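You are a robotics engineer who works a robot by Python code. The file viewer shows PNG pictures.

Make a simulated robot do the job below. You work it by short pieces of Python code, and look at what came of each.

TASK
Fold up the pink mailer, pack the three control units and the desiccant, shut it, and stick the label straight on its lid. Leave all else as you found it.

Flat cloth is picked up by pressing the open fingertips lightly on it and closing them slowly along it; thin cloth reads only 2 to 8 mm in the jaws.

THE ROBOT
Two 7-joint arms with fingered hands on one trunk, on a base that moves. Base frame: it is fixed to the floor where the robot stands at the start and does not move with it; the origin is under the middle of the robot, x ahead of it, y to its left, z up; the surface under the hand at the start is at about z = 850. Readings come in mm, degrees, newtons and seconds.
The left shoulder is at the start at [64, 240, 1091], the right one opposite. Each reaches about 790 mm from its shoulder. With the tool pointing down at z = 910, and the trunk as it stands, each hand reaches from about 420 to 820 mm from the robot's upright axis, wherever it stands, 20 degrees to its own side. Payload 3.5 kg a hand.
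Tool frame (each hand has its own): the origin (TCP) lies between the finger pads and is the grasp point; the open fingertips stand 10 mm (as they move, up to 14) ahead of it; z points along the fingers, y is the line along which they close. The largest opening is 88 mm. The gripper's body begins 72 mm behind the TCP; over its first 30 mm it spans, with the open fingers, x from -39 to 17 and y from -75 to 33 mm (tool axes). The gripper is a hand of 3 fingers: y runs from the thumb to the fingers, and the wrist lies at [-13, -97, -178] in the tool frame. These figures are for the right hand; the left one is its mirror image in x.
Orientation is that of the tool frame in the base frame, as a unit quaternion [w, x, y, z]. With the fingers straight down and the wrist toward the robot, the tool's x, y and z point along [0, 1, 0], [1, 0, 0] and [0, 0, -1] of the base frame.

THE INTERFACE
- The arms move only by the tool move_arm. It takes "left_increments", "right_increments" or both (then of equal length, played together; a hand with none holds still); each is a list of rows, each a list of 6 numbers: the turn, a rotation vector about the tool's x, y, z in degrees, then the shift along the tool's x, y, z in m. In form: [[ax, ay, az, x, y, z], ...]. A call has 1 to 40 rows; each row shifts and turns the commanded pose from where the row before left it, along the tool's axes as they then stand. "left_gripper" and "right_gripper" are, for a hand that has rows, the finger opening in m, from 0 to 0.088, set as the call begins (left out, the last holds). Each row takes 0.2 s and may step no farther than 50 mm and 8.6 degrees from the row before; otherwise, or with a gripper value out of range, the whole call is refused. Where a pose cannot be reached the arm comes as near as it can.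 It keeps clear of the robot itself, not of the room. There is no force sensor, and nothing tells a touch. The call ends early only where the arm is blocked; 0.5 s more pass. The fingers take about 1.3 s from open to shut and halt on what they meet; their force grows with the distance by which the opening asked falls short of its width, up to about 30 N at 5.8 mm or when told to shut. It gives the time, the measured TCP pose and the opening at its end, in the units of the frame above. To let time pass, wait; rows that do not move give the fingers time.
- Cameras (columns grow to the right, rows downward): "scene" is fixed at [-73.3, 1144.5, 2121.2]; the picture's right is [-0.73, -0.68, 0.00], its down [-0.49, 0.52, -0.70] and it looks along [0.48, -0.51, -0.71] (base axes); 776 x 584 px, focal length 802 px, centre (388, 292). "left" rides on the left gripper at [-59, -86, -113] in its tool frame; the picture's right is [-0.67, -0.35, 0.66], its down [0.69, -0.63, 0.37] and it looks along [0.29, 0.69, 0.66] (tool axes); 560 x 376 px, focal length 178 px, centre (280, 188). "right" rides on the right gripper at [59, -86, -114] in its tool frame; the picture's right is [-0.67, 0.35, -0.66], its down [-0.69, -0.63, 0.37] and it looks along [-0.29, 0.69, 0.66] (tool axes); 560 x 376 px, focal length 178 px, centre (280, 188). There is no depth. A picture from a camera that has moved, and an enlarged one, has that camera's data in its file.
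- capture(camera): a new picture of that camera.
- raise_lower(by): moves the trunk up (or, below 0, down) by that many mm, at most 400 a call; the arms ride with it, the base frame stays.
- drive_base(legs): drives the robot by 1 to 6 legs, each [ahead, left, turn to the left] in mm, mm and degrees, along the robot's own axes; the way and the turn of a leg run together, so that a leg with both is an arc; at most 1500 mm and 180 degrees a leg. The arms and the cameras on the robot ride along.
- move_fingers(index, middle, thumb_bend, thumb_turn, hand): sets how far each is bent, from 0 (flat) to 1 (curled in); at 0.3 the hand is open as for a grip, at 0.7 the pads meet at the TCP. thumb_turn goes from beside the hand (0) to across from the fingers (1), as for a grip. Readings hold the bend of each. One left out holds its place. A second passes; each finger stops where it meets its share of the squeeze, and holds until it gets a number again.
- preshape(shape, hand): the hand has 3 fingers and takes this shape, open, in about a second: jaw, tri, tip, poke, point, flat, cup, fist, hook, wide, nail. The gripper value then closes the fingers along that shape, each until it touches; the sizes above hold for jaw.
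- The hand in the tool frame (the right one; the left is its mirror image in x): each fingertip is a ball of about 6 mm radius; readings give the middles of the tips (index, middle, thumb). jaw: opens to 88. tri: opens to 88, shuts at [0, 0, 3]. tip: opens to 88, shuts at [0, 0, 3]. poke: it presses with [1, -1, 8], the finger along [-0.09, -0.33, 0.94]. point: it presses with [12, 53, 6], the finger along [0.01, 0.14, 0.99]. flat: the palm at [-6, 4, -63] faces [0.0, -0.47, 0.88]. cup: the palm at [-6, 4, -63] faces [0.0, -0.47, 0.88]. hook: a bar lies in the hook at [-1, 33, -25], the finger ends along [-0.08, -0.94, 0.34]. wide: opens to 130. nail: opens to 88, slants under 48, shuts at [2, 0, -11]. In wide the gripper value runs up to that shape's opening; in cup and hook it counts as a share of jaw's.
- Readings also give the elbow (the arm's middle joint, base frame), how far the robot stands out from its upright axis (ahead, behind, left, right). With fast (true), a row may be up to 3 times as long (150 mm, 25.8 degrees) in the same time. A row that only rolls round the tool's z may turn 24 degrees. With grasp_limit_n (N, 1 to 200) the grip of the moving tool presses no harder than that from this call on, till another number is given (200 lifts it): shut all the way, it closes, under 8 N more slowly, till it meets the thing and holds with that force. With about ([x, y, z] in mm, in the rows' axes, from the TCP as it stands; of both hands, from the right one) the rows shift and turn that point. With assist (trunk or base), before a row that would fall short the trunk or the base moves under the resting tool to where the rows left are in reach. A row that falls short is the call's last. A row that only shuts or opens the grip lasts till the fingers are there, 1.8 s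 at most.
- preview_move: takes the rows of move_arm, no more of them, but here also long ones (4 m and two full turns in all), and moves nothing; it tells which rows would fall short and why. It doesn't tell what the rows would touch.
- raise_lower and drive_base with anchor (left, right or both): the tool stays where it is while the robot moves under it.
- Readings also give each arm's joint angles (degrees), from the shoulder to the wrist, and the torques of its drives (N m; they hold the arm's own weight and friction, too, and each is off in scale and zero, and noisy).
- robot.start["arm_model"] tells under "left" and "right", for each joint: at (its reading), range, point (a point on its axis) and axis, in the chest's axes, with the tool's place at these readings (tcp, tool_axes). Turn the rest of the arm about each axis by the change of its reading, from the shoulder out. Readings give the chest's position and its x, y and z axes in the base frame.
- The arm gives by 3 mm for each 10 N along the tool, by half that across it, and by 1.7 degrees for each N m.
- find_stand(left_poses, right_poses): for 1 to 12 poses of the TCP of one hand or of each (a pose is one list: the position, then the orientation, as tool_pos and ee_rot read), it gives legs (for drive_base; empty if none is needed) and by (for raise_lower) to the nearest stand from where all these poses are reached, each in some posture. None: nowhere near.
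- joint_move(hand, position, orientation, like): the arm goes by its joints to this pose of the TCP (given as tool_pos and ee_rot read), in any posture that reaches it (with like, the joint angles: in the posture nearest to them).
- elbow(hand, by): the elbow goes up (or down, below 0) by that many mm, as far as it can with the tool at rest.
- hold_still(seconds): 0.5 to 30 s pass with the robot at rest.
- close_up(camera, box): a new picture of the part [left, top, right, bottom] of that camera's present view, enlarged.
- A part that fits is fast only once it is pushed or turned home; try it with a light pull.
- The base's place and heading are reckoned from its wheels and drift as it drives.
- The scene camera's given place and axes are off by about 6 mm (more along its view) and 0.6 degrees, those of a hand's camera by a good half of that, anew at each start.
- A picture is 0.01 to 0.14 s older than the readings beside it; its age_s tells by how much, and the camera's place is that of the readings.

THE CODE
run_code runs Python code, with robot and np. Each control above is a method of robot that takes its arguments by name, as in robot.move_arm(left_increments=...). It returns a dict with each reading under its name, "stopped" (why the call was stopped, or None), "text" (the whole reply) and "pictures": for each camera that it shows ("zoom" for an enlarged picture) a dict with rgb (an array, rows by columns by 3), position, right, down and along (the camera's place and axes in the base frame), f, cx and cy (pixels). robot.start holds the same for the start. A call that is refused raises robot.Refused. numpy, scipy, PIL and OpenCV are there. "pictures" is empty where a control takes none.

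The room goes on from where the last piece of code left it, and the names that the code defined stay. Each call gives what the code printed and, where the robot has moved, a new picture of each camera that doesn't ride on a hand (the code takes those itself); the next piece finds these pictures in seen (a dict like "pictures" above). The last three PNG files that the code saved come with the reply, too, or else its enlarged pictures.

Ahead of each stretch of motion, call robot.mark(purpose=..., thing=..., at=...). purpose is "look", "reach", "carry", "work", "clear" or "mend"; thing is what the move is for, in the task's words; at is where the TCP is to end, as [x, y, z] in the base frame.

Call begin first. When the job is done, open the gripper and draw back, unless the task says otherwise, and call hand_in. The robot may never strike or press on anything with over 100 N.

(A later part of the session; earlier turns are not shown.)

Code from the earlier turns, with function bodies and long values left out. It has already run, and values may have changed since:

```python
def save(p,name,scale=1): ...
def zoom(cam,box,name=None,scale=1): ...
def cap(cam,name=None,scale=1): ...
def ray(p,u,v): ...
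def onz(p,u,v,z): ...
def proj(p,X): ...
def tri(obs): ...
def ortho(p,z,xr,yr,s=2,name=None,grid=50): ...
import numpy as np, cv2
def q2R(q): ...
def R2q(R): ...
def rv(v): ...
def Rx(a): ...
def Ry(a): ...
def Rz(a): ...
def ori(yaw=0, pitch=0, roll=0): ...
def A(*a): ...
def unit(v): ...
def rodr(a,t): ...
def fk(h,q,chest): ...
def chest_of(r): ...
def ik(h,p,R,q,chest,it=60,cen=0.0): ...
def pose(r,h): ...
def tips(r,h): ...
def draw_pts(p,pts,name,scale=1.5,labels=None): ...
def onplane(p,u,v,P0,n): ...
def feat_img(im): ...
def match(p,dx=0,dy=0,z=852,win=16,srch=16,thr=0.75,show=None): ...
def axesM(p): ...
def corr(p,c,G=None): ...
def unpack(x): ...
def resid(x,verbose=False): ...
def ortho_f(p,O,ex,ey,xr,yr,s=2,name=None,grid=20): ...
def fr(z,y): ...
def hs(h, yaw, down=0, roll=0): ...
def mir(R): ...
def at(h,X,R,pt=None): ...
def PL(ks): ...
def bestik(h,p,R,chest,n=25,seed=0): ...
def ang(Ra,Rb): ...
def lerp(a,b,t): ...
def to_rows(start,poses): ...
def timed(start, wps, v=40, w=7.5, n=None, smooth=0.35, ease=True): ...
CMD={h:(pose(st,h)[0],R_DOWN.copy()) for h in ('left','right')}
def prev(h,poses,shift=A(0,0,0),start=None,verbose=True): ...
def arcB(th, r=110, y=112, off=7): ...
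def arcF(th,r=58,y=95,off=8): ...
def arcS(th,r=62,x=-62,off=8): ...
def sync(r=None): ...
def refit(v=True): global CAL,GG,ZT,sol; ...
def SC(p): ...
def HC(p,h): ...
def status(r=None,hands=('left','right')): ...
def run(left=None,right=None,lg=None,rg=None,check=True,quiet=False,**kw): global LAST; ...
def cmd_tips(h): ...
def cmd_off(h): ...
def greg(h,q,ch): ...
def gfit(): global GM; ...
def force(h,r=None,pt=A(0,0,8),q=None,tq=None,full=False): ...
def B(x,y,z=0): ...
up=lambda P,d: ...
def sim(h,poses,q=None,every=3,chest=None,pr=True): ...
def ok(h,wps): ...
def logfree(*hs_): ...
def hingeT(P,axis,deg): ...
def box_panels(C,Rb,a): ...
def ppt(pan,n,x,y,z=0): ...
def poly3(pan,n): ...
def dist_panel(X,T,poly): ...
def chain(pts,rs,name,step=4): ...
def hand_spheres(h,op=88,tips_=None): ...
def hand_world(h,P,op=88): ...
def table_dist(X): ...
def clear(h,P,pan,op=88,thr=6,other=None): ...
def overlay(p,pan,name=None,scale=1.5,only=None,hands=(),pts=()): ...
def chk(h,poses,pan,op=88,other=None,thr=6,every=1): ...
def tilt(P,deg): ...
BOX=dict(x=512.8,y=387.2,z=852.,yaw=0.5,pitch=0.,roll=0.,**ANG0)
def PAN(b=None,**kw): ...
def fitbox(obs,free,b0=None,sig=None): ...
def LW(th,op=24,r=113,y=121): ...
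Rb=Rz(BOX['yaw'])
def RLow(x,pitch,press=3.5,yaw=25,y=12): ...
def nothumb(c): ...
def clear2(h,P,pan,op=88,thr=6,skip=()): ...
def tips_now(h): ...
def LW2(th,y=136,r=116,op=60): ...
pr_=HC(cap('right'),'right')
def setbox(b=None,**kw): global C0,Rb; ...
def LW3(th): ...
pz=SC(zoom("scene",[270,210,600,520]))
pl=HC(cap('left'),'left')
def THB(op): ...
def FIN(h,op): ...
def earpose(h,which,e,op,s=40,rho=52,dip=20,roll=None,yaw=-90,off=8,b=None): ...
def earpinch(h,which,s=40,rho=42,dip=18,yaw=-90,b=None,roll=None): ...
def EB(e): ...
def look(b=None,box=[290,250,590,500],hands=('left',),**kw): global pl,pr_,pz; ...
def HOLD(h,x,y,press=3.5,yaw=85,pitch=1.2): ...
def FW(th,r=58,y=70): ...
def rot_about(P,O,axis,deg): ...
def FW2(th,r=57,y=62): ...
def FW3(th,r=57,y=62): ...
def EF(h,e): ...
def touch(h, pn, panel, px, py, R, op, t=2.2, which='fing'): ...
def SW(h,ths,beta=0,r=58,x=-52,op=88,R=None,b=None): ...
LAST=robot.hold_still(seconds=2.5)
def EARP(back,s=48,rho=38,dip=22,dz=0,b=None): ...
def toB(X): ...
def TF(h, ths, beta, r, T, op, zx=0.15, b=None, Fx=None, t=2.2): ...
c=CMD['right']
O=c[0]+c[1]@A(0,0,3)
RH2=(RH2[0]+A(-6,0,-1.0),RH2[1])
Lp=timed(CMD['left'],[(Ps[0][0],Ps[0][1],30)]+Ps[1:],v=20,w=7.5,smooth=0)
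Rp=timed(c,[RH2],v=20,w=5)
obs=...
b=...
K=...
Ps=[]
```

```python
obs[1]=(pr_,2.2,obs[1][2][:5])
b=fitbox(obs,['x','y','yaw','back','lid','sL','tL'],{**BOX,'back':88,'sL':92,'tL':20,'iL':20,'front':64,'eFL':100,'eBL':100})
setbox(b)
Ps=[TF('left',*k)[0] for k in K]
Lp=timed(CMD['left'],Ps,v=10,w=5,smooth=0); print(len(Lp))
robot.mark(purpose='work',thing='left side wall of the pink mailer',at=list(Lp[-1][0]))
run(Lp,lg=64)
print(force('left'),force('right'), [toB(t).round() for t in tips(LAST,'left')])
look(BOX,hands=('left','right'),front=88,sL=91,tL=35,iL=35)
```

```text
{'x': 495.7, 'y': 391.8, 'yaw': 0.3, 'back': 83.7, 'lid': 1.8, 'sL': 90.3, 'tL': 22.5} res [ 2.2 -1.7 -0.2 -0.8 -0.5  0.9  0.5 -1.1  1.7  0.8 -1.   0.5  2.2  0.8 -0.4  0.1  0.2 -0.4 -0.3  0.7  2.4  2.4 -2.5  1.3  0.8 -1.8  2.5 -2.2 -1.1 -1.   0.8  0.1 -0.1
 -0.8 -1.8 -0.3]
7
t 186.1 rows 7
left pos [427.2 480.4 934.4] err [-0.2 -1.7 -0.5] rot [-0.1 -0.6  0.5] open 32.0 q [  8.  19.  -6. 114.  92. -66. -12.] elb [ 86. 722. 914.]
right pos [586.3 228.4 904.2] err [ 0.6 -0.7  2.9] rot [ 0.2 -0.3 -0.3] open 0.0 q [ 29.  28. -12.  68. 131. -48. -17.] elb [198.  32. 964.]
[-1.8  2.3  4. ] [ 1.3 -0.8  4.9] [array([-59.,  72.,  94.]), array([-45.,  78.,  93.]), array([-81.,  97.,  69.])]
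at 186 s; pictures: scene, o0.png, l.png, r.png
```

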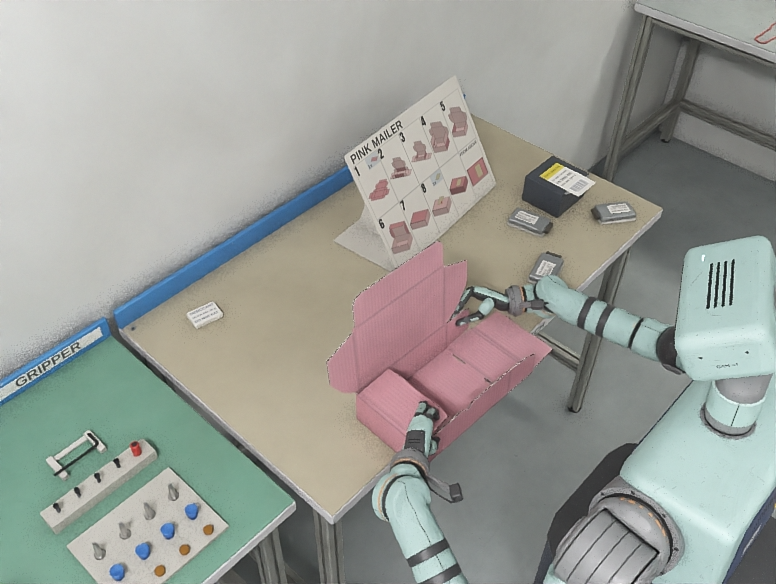

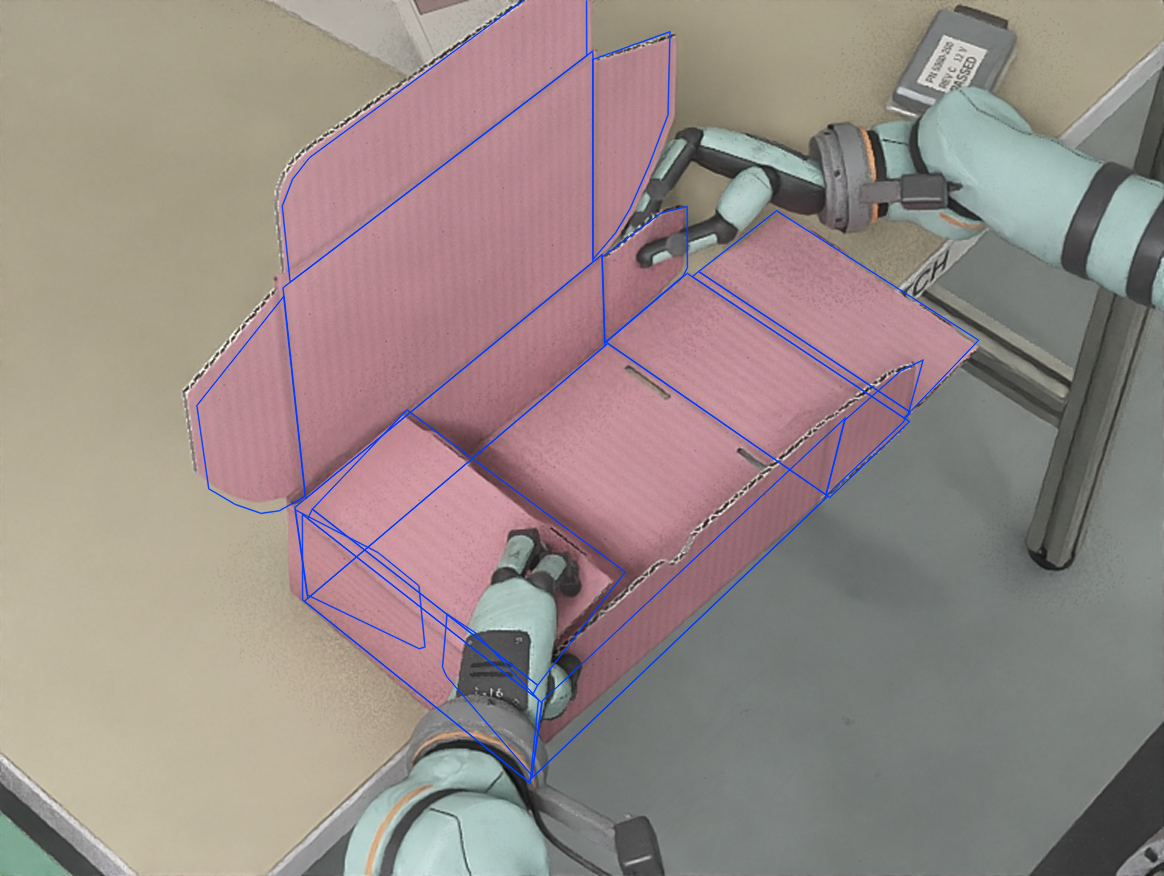

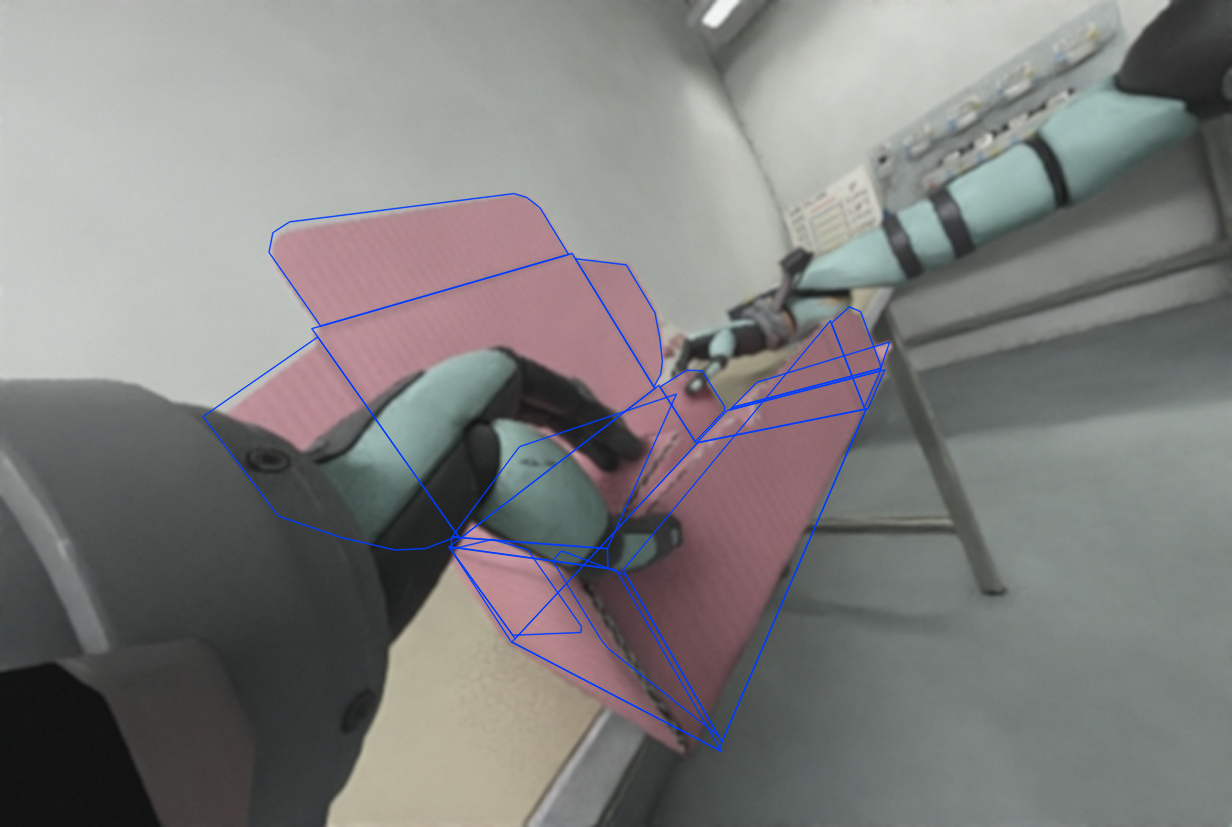

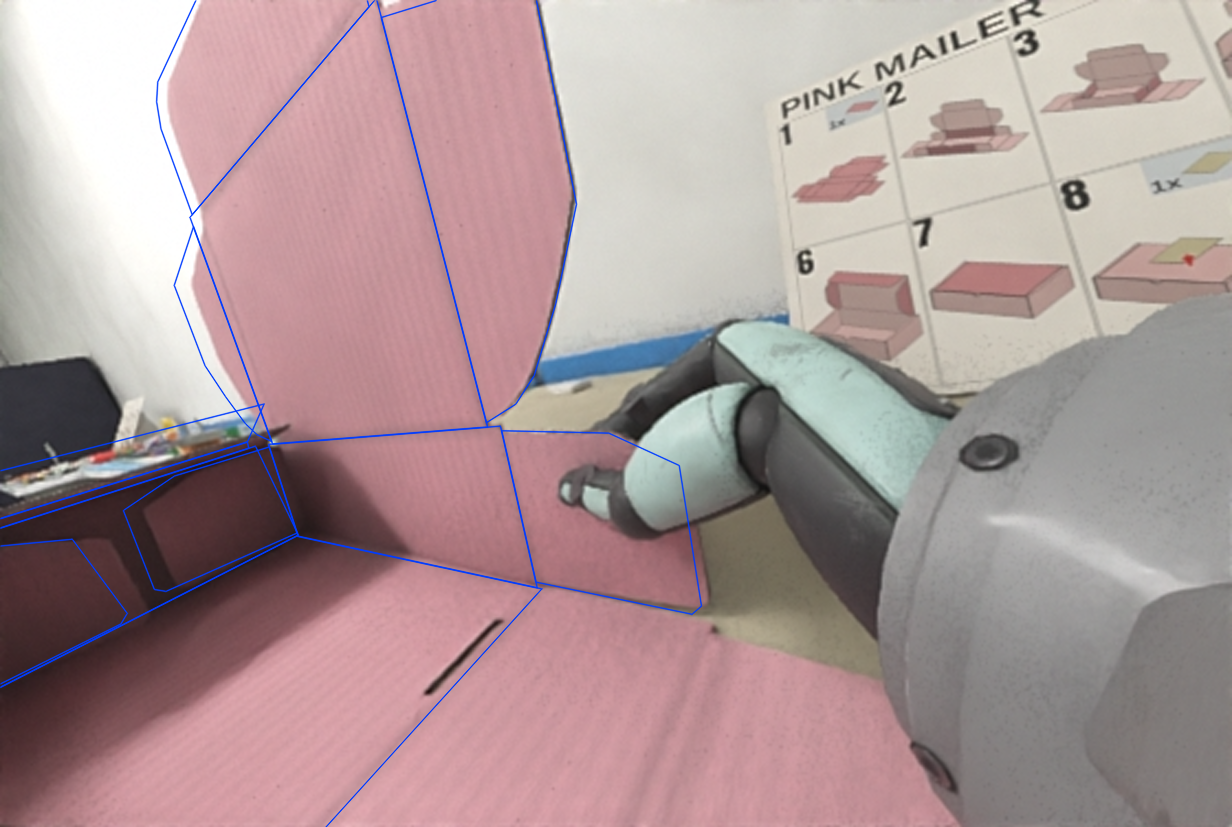

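```python
obs=[(pz,1.5,[('iR',-76,-283,978,348),('iR',76,-283,779,213),('lid',316,117.3,274,277),('lid',316,-117.3,597,53),('floor',58,-122,627,368),('floor',28,-122,669,396),('floor',-28,-122,738,451),('iL',76,283,406,418),('iL',-76,283,613,581),('floor',81.7,128,292,590),('eFR',-139,-202.5,916,365)]),
     (pr_,2.2,[('floor',58,-122,500,621),('floor',28,-122,427,693),('back',156.5,-125.3,500,428),('iL',76,283,290,426),('eBL',139,202.5,143,514)]),
     (pl,2.2,[('iL',-76,283,679,435),('floor',-81.7,128,686,752)])]
b=fitbox(obs,['x','y','yaw','back','lid','sL','tL','eBL','front'],{**BOX,'sL':90,'tL':40,'iL':40,'front':90,'eFL':98,'eBL':100})
setbox(b); overlay(pz,PAN(b),'o0.png')
z=zoom('right',[0,150,170,330],'z1.png',1.3)
print([toB(t).round() for t in tips(LAST,'left')],LAST['left_bend'])
```

```text
{'x': 501.8, 'y': 394.2, 'yaw': -1.5, 'back': 87.9, 'lid': -3.2, 'sL': 91.5, 'tL': 43.0, 'eBL': 102.4, 'front': 89.2} res [-0.  -0.3  1.   0.2  0.6  1.3 -0.7 -1.   0.9  0.5 -1.3  0.7  1.2  0.3 -1.9 -0.5 -0.8  1.1 -0.3  0.1  0.3 -0.4 -1.7  0.9  2.2 -2.  -2.3  0.1  3.5 -0.3 -0.  -0.4  0.9
 -1.6  0.9 -0.2]
[array([-67.,  68.,  94.]), array([-53.,  74.,  93.]), array([-90.,  92.,  69.])] [0.56, 0.52, 0.57, 1.0]
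at 186 s; pictures: o0.png, z1.png
```

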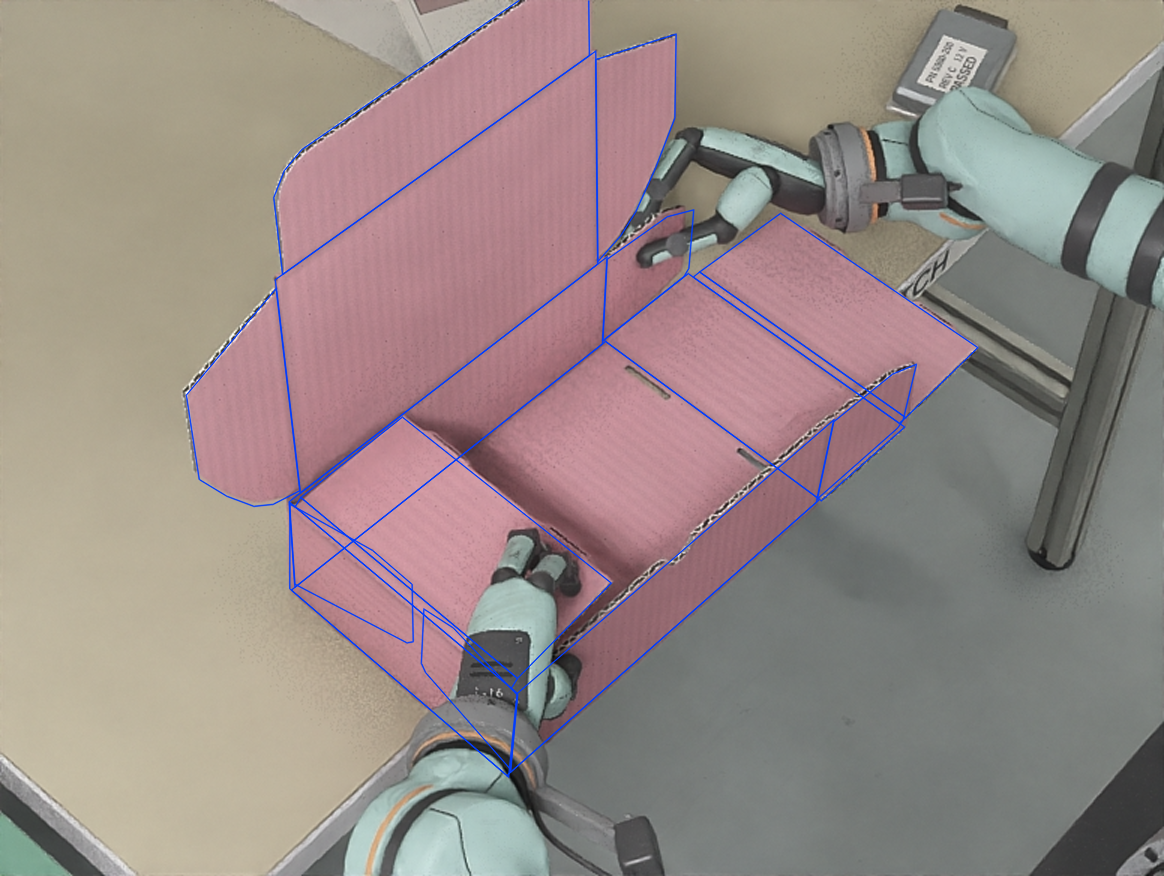

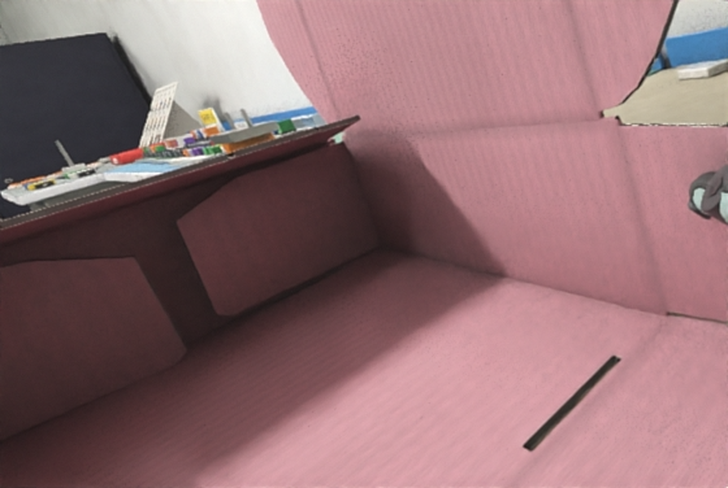

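```python
c=CMD['left']; O=B(0,124,77)
Lp=[rot_about(c,O,Rb@A(1,0,0),a) for a in (5,12,19,26,32,35)]
for P,a in zip(Lp,(5,12,19,26,32,35)):
    print(toB(P[0]).round(),P[1][:,2].round(2),clear2('left',P,PAN(BOX,tL=(83+a)/2,iL=(83+a)/2),op=32,thr=3))
_=sim('left',Lp,every=5)
robot.mark(purpose='work',thing='left side wall of the pink mailer',at=list(Lp[-1][0]))
run(Lp)
print(force('left'),force('right'), [toB(t).round() for t in tips(LAST,'left')],LAST['left_bend'])
look(BOX,hands=('right',),tL=58,iL=58)
z=zoom('right',[0,150,170,330],'z1.png',1.3)
```

```text
[-77.  85.  80.] [ 0.2 -0.6 -0.8] ['front:thb2 0', 'iL:idx2 2', 'iL:mid2 -1']
[-77.  85.  75.] [ 0.2 -0.5 -0.9] ['front:thb2 1', 'iL:idx2 2', 'iL:mid2 -1']
[-77.  86.  70.] [ 0.2 -0.4 -0.9] ['front:thb2 1', 'iL:idx2 2', 'iL:mid2 -1']
[-77.  87.  66.] [ 0.2 -0.3 -0.9] ['front:thb2 1', 'iL:idx2 2', 'iL:mid2 -1']
[-77.  88.  62.] [ 0.2 -0.2 -1. ] ['front:thb2 1', 'iL:idx2 2', 'iL:mid2 -1']
[-77.  89.  60.] [ 0.2 -0.1 -1. ] ['front:thb2 1', 'iL:idx2 2', 'iL:mid2 -1']
0 [ 10.  21.  -8. 115.  88. -67.  -8.] elb [ 94. 732. 918.] 
5 [ 21.  29. -22. 121.  66. -85.  16.] elb [150. 757. 947.] 
t 187.8 rows 6
left pos [428.8 482.2 911.6] err [ 1.3 -3.4 -0.4] rot [-0.4 -0.7  0. ] open 63.0 q [ 19.  23. -19. 122.  65. -88.  13.] elb [142. 733. 932.]
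right pos [586.3 228.4 904.2] err [ 0.6 -0.7  2.9] rot [ 0.1 -0.3 -0.1] open 0.0 q [ 29.  28. -12.  68. 131. -48. -17.] elb [195.  31. 965.]
[ 1.6 -2.   2.7] [-0.1 -1.   6.1] [array([-55.,  53.,  65.]), array([-45.,  62.,  65.]), array([-99., 115.,  50.])] [0.41, 0.4, 0.42, 0.99]
at 188 s; pictures: scene, o0.png, r.png, z1.png
```

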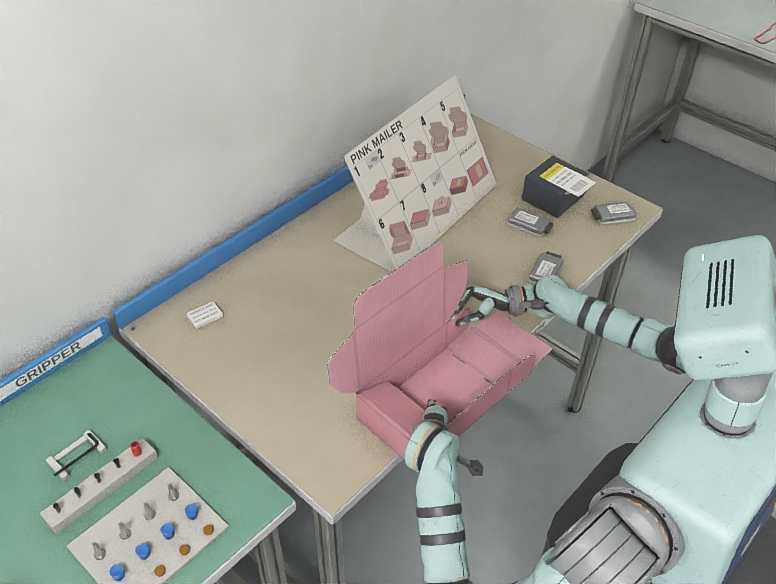

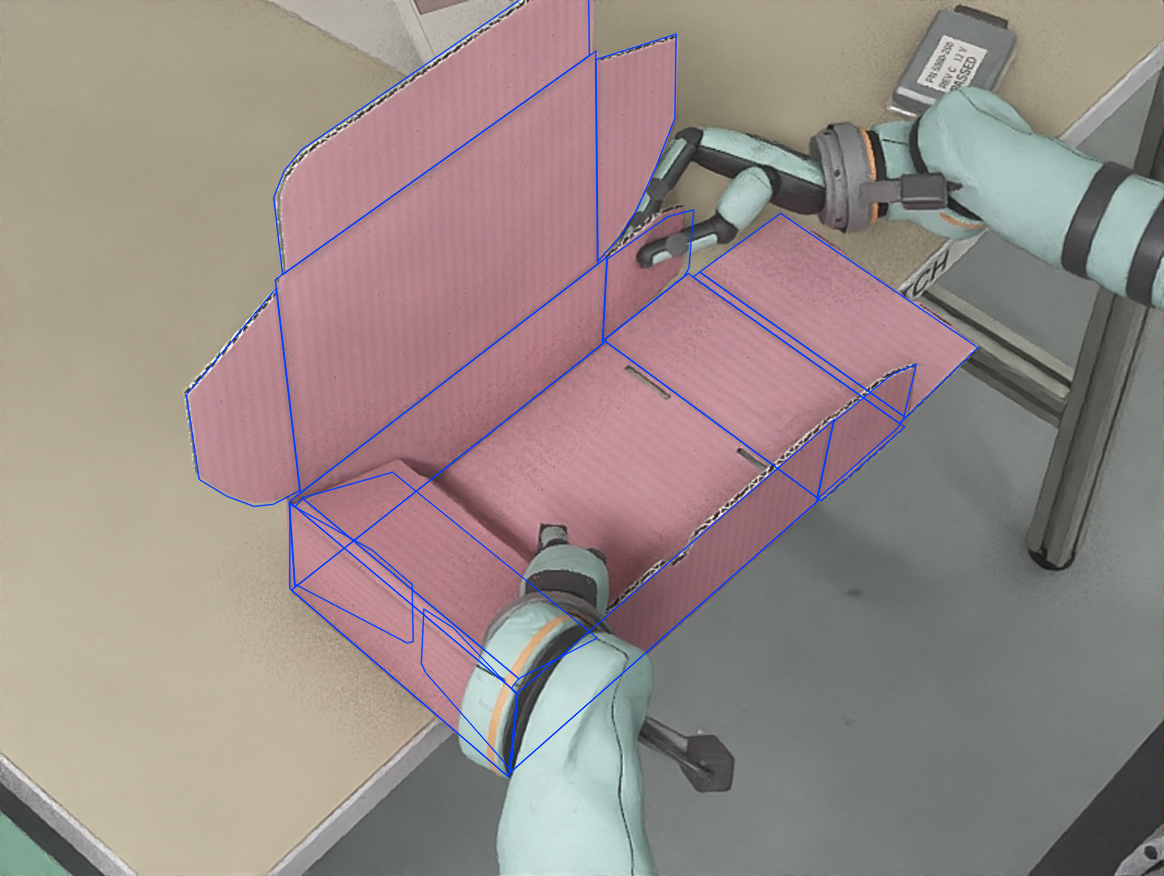

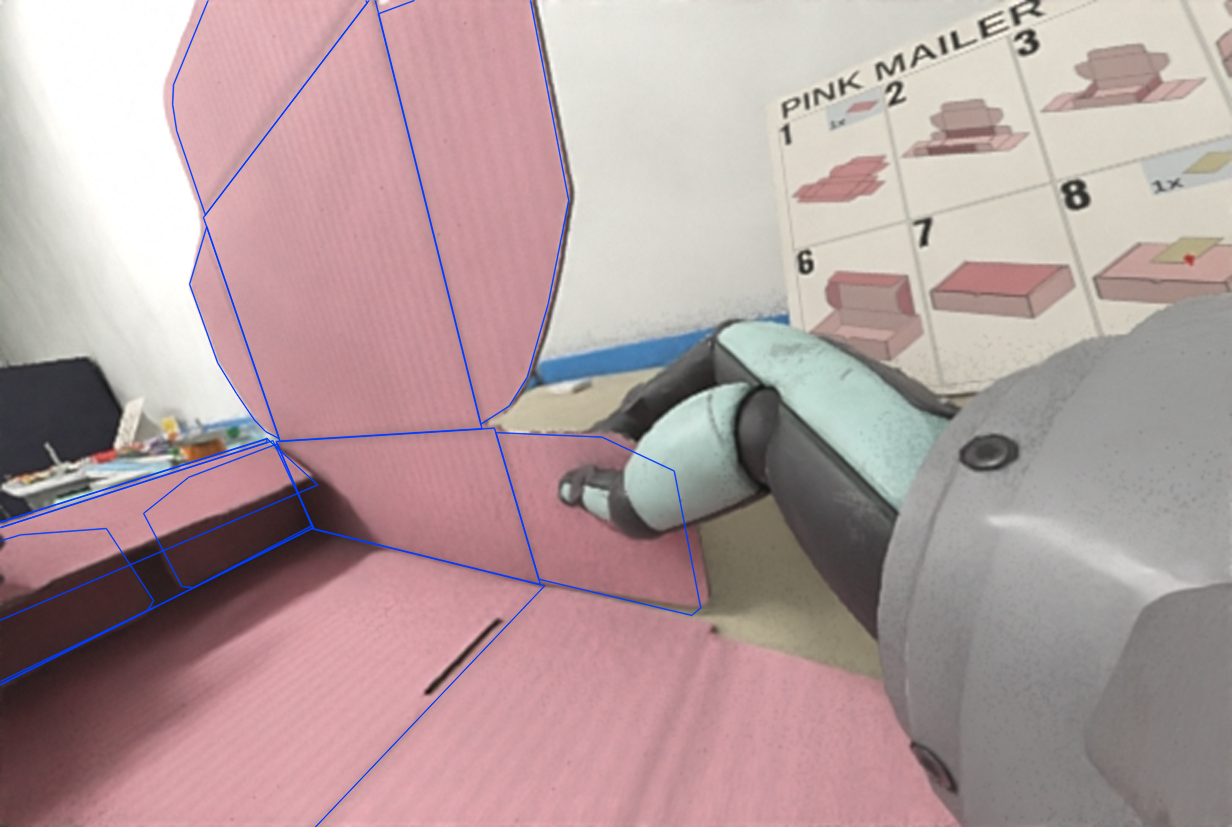

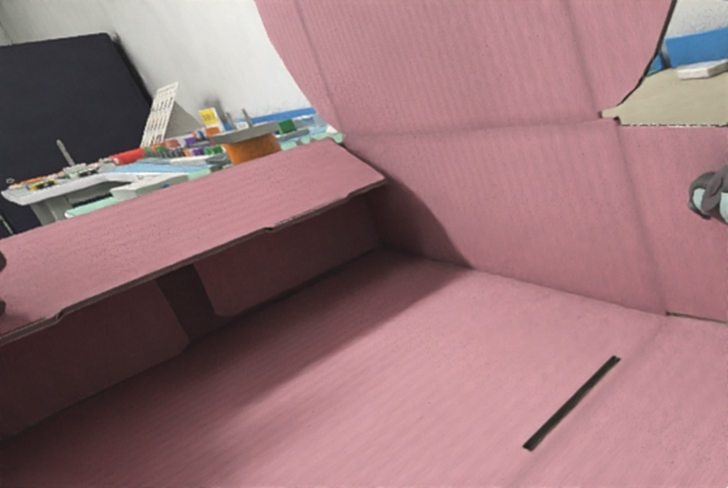

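```python
def FT2(h,F,T,op,zx=0.0):
    F=np.array(F,float); T=np.array(T,float); u=unit(F-T); e1=unit(np.cross(u,A(1,0,0))); e1*=np.sign(-e1[2]); e2=unit(A(1,0,0)-u*u[0])
    k=np.clip(zx/e2[0],-.9,.9); z=e1*np.sqrt(1-k*k)+e2*k
    if h=='right': m=A(1,-1,1); z,u,F=z*m,u*m,F*m
    return at(h,B(*F),Rb@fr(z,u),FIN(h,op))
KK=[((-52,66,58),(-99,126,46),0.18),((-60,70,55),(-93,139,46),0.13),((-56,70,54),(-74,143,46),0.08),((-36,69,54),(-42,144,46),0.03),((-10,68,54),(-10,143,46),0)]
Ps=[FT2('left',F,T,63,zx) for F,T,zx in KK]
Lp=timed(CMD['left'],Ps,v=14,w=6,smooth=0); print(len(Lp))
for P in Lp:
    print(toB(P[0]+P[1]@FIN('left',63)).round(),toB(P[0]+P[1]@THB(63)).round(),clear2('left',P,PAN(BOX,tL=59,iL=59),op=63,thr=4))
_=sim('left',Lp,every=5)
```

```text
10
[-52.  65.  59.] [-100.  123.   47.] ['iL:mid2 1']
[-55.  67.  57.] [-98. 129.  47.] ['iL:idx2 1', 'iL:mid2 -2']
[-59.  69.  55.] [-95. 135.  47.] ['iL:idx2 -2', 'iL:mid2 -4']
[-59.  70.  55.] [-88. 139.  47.] ['iL:idx2 -3', 'iL:mid2 -4']
[-57.  70.  54.] [-80. 141.  47.] ['iL:idx2 -3', 'iL:mid2 -4']
[-50.  70.  54.] [-66. 143.  47.] ['iL:idx2 -4', 'iL:mid2 -4']
[-40.  69.  54.] [-50. 144.  47.] ['iL:idx2 -4', 'iL:mid2 -4']
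[-28.  69.  54.] [-34. 144.  47.] ['iL:idx2 -4', 'iL:mid2 -3']
[-16.  68.  54.] [-19. 143.  47.] ['iL:idx2 -3', 'iL:mid2 -3']
[-10.  68.  54.] [-12. 143.  47.] ['iL:idx2 -3', 'iL:mid2 -3']
0 [ 20.  25. -20. 121.  66. -89.  13.] elb [144. 741. 939.] 
5 [ 33.  35. -24. 104.  99. -90. -14.] elb [205. 774. 991.] 
9 [ 45.  32. -27.  82. 113. -97. -29.] elb [ 258.  747. 1023.]
at 188 s; pictures: none, as the robot has not moved
```

```python
robot.mark(purpose='work',thing='left side wall of the pink mailer',at=list(Lp[-1][0]))
run(Lp)
print(force('left'),force('right'), [toB(t).round() for t in tips(LAST,'left')],LAST['left_bend'])
look(BOX,hands=('left','right'),tL=61,iL=61)
```

```text
t 191.0 rows 10
left pos [493.8 498.  904.3] err [ 1.1 -2.2 -1. ] rot [-0.3 -0.3  0.2] open 62.6 q [  43.   29.  -23.   84.  110. -101.  -26.] elb [ 253.  739. 1008.]
right pos [586.1 228.7 904.4] err [ 0.4 -0.4  3.1] rot [ 0.3 -0.1 -0.1] open 0.0 q [ 28.  28. -12.  68. 131. -47. -16.] elb [198.  28. 962.]
[-0.4 -1.   1.7] [0.5 0.5 6.3] [array([-16.,  65.,  54.]), array([-1., 66., 54.]), array([-11., 142.,  46.])] [0.41, 0.41, 0.42, 0.99]
at 191 s; pictures: scene, o0.png, l.png, r.png
```

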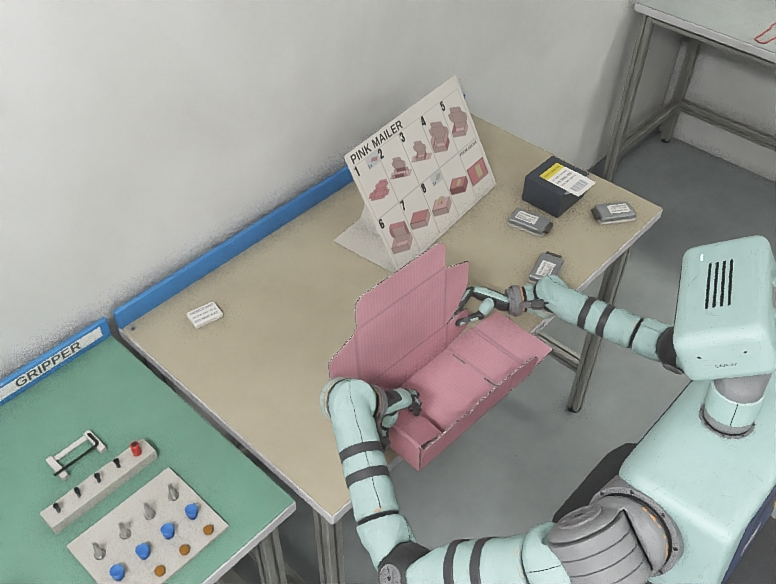

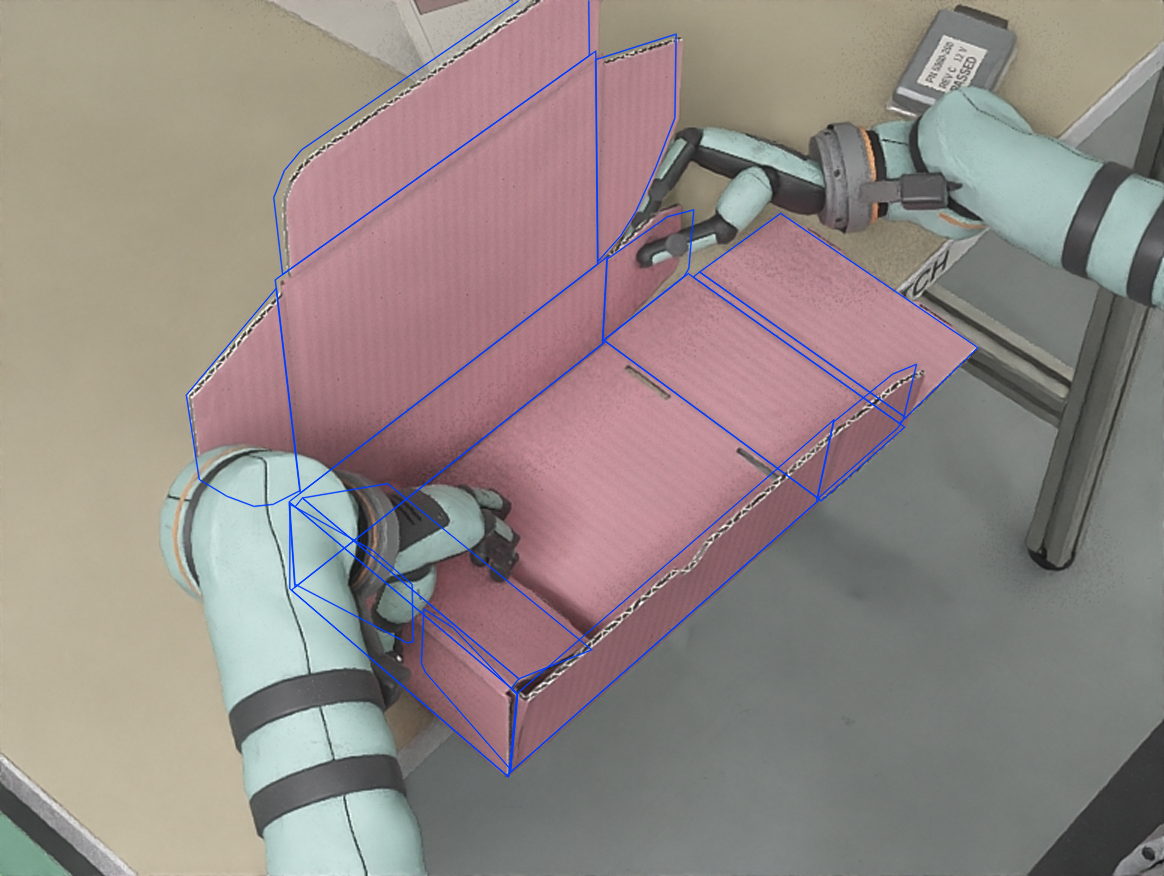

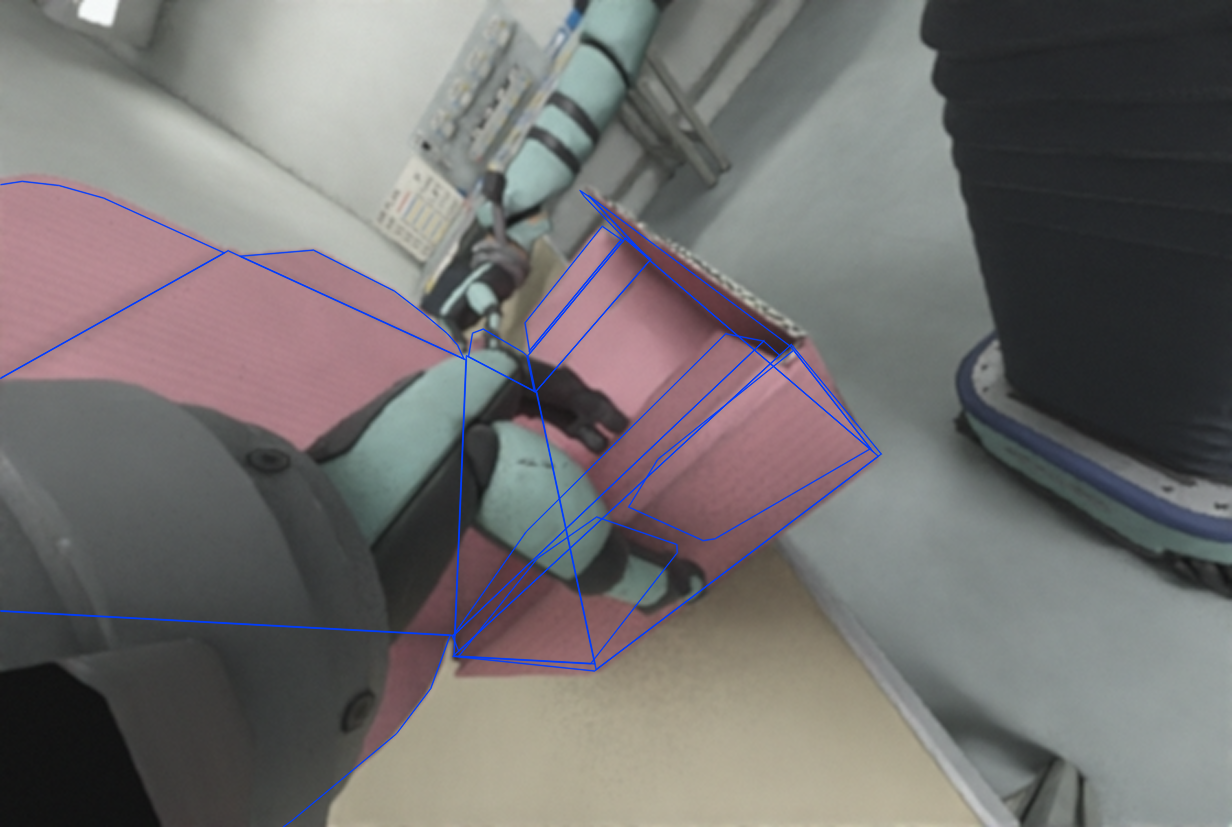

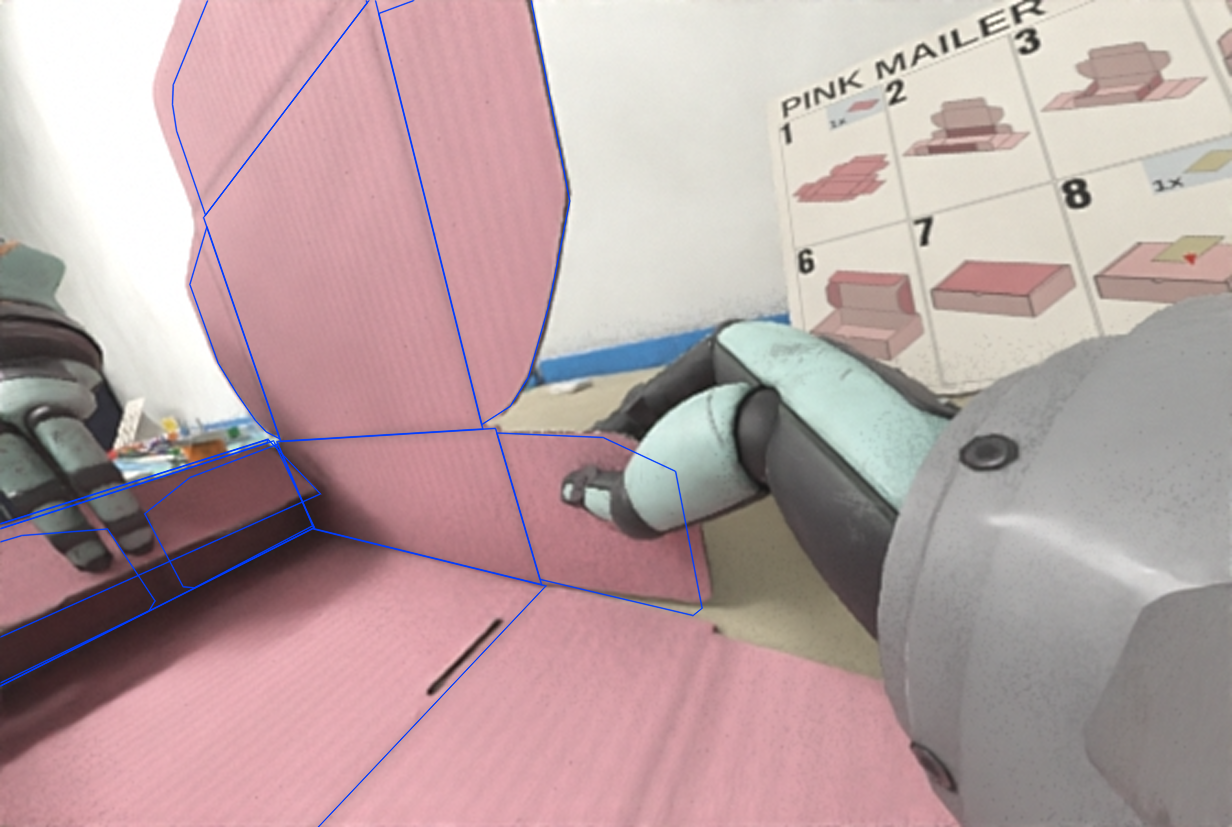

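```python
Pf=at('left',B(-8,126,30),Rb@fr(A(0,0,-1),A(0,-1,0)),A(0,0,3))
c=CMD['left']
Pm=lerp(c,Pf,0.5)
Lp=[lerp(c,Pf,0.33),lerp(c,Pf,0.62),lerp(c,Pf,0.85),Pf]+[Pf]*4
robot.mark(purpose='work',thing='left side wall of the pink mailer',at=list(Pf[0]))
run(Lp,lg=0)
print(force('left'),force('right'), [toB(t).round() for t in tips(LAST,'left')],LAST['left_bend'])
look(BOX,hands=('left','right'),tL=90,iL=90,sL=90)
```

```text
t 192.7 rows 8
left pos [497.7 518.  883.3] err [ 0.5 -2.4 -1.7] rot [-0.2 -0.2 -0.1] open 51.1 q [  44.   30.  -25.   81.  107. -103.  -27.] elb [ 258.  742. 1012.]
right pos [586.  228.8 904.5] err [ 0.3 -0.3  3.2] rot [ 0.3 -0.1 -0.1] open 0.0 q [ 28.  28. -12.  68. 131. -47. -16.] elb [198.  28. 962.]
[-0.6 -0.8  2.3] [-0.1  0.1  6.2] [array([-14.,  85.,  29.]), array([ 2., 83., 29.]), array([ -8., 146.,  29.])] [0.4, 0.39, 0.52, 1.0]
at 194 s; pictures: scene, o0.png, l.png, r.png
```

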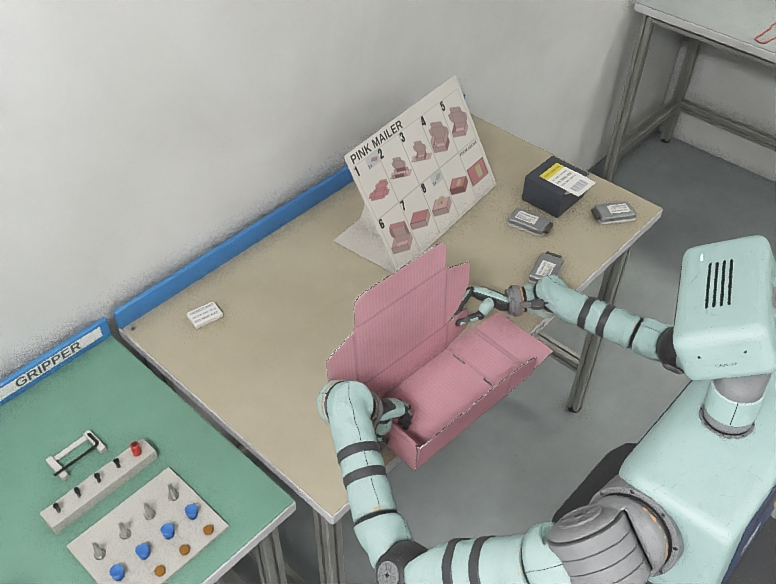

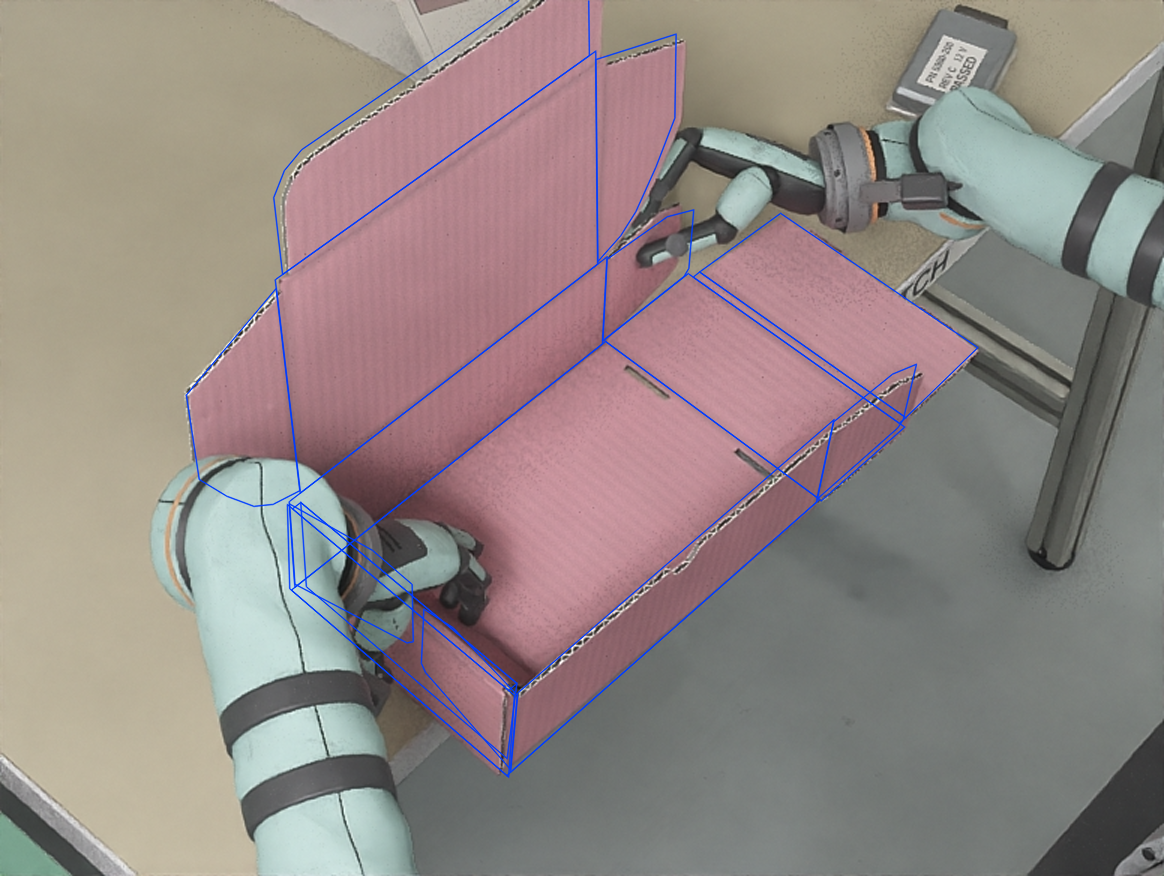

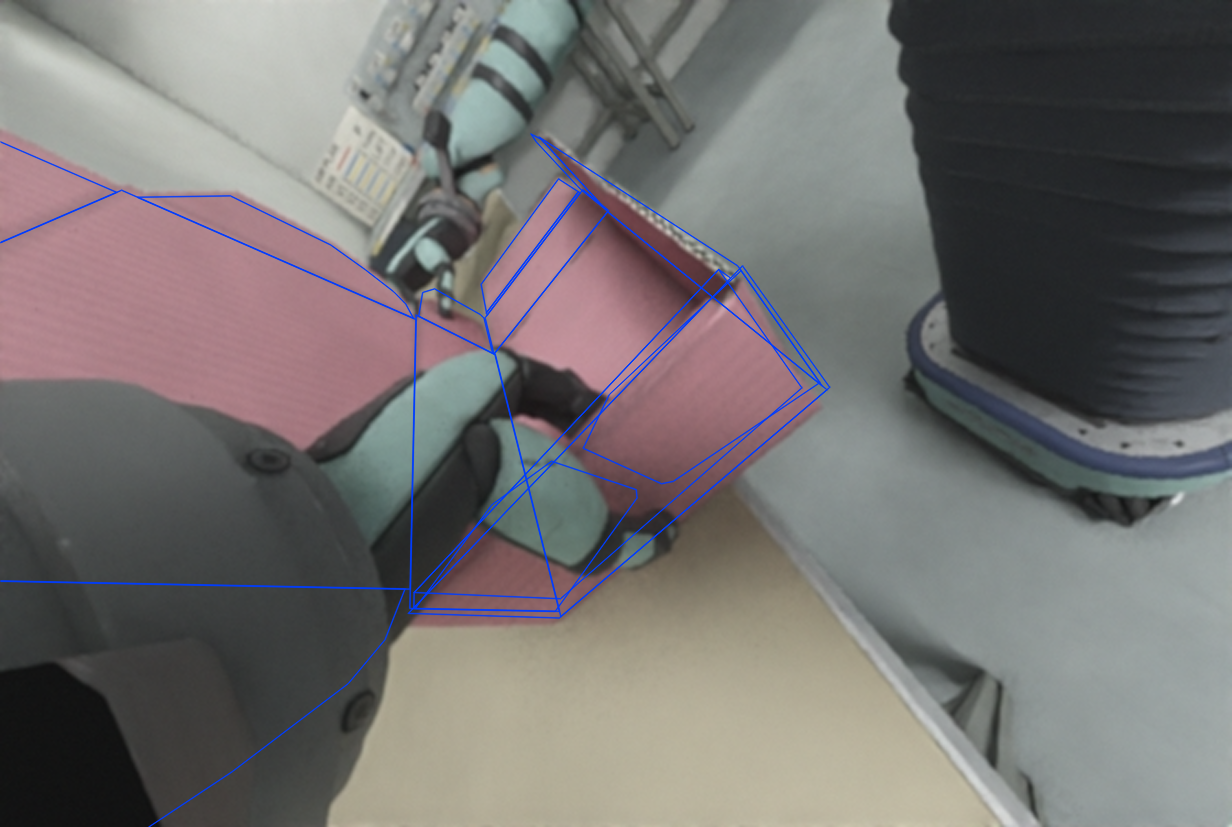

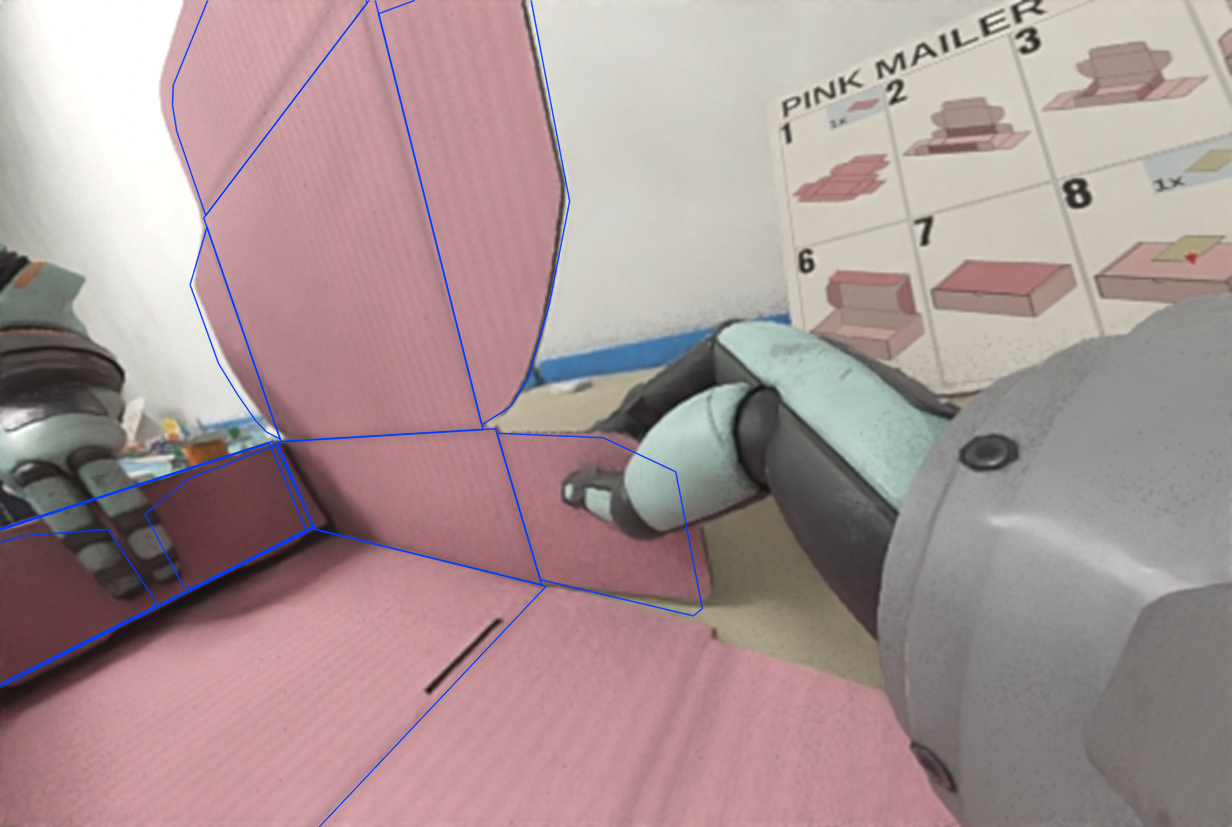

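```python
LAST=robot.hold_still(seconds=1.5); status()
print(force('left'),force('right'), [toB(t).round() for t in tips(LAST,'left')],LAST['left_bend'])
look(BOX,hands=('left','right'),tL=90,iL=90,sL=90)
```

```text
left pos [498.1 521.2 882.9] err [ 0.9  0.8 -2.1] rot [-0.2 -0.2  0.1] open 30.0 q [  44.   30.  -25.   82.  107. -103.  -27.] elb [ 254.  740. 1013.]
right pos [586.1 228.8 904.5] err [ 0.4 -0.3  3.2] rot [ 0.3 -0.1 -0.1] open 0.0 q [ 28.  28. -12.  68. 131. -47. -16.] elb [198.  28. 962.]
[-0.6  3.1 -0.1] [ 0.4 -0.7  5.7] [array([-12., 103.,  28.]), array([  2., 101.,  29.]), array([ -8., 136.,  30.])] [0.54, 0.52, 0.62, 1.0]
at 196 s; pictures: scene, o0.png, l.png, r.png
```

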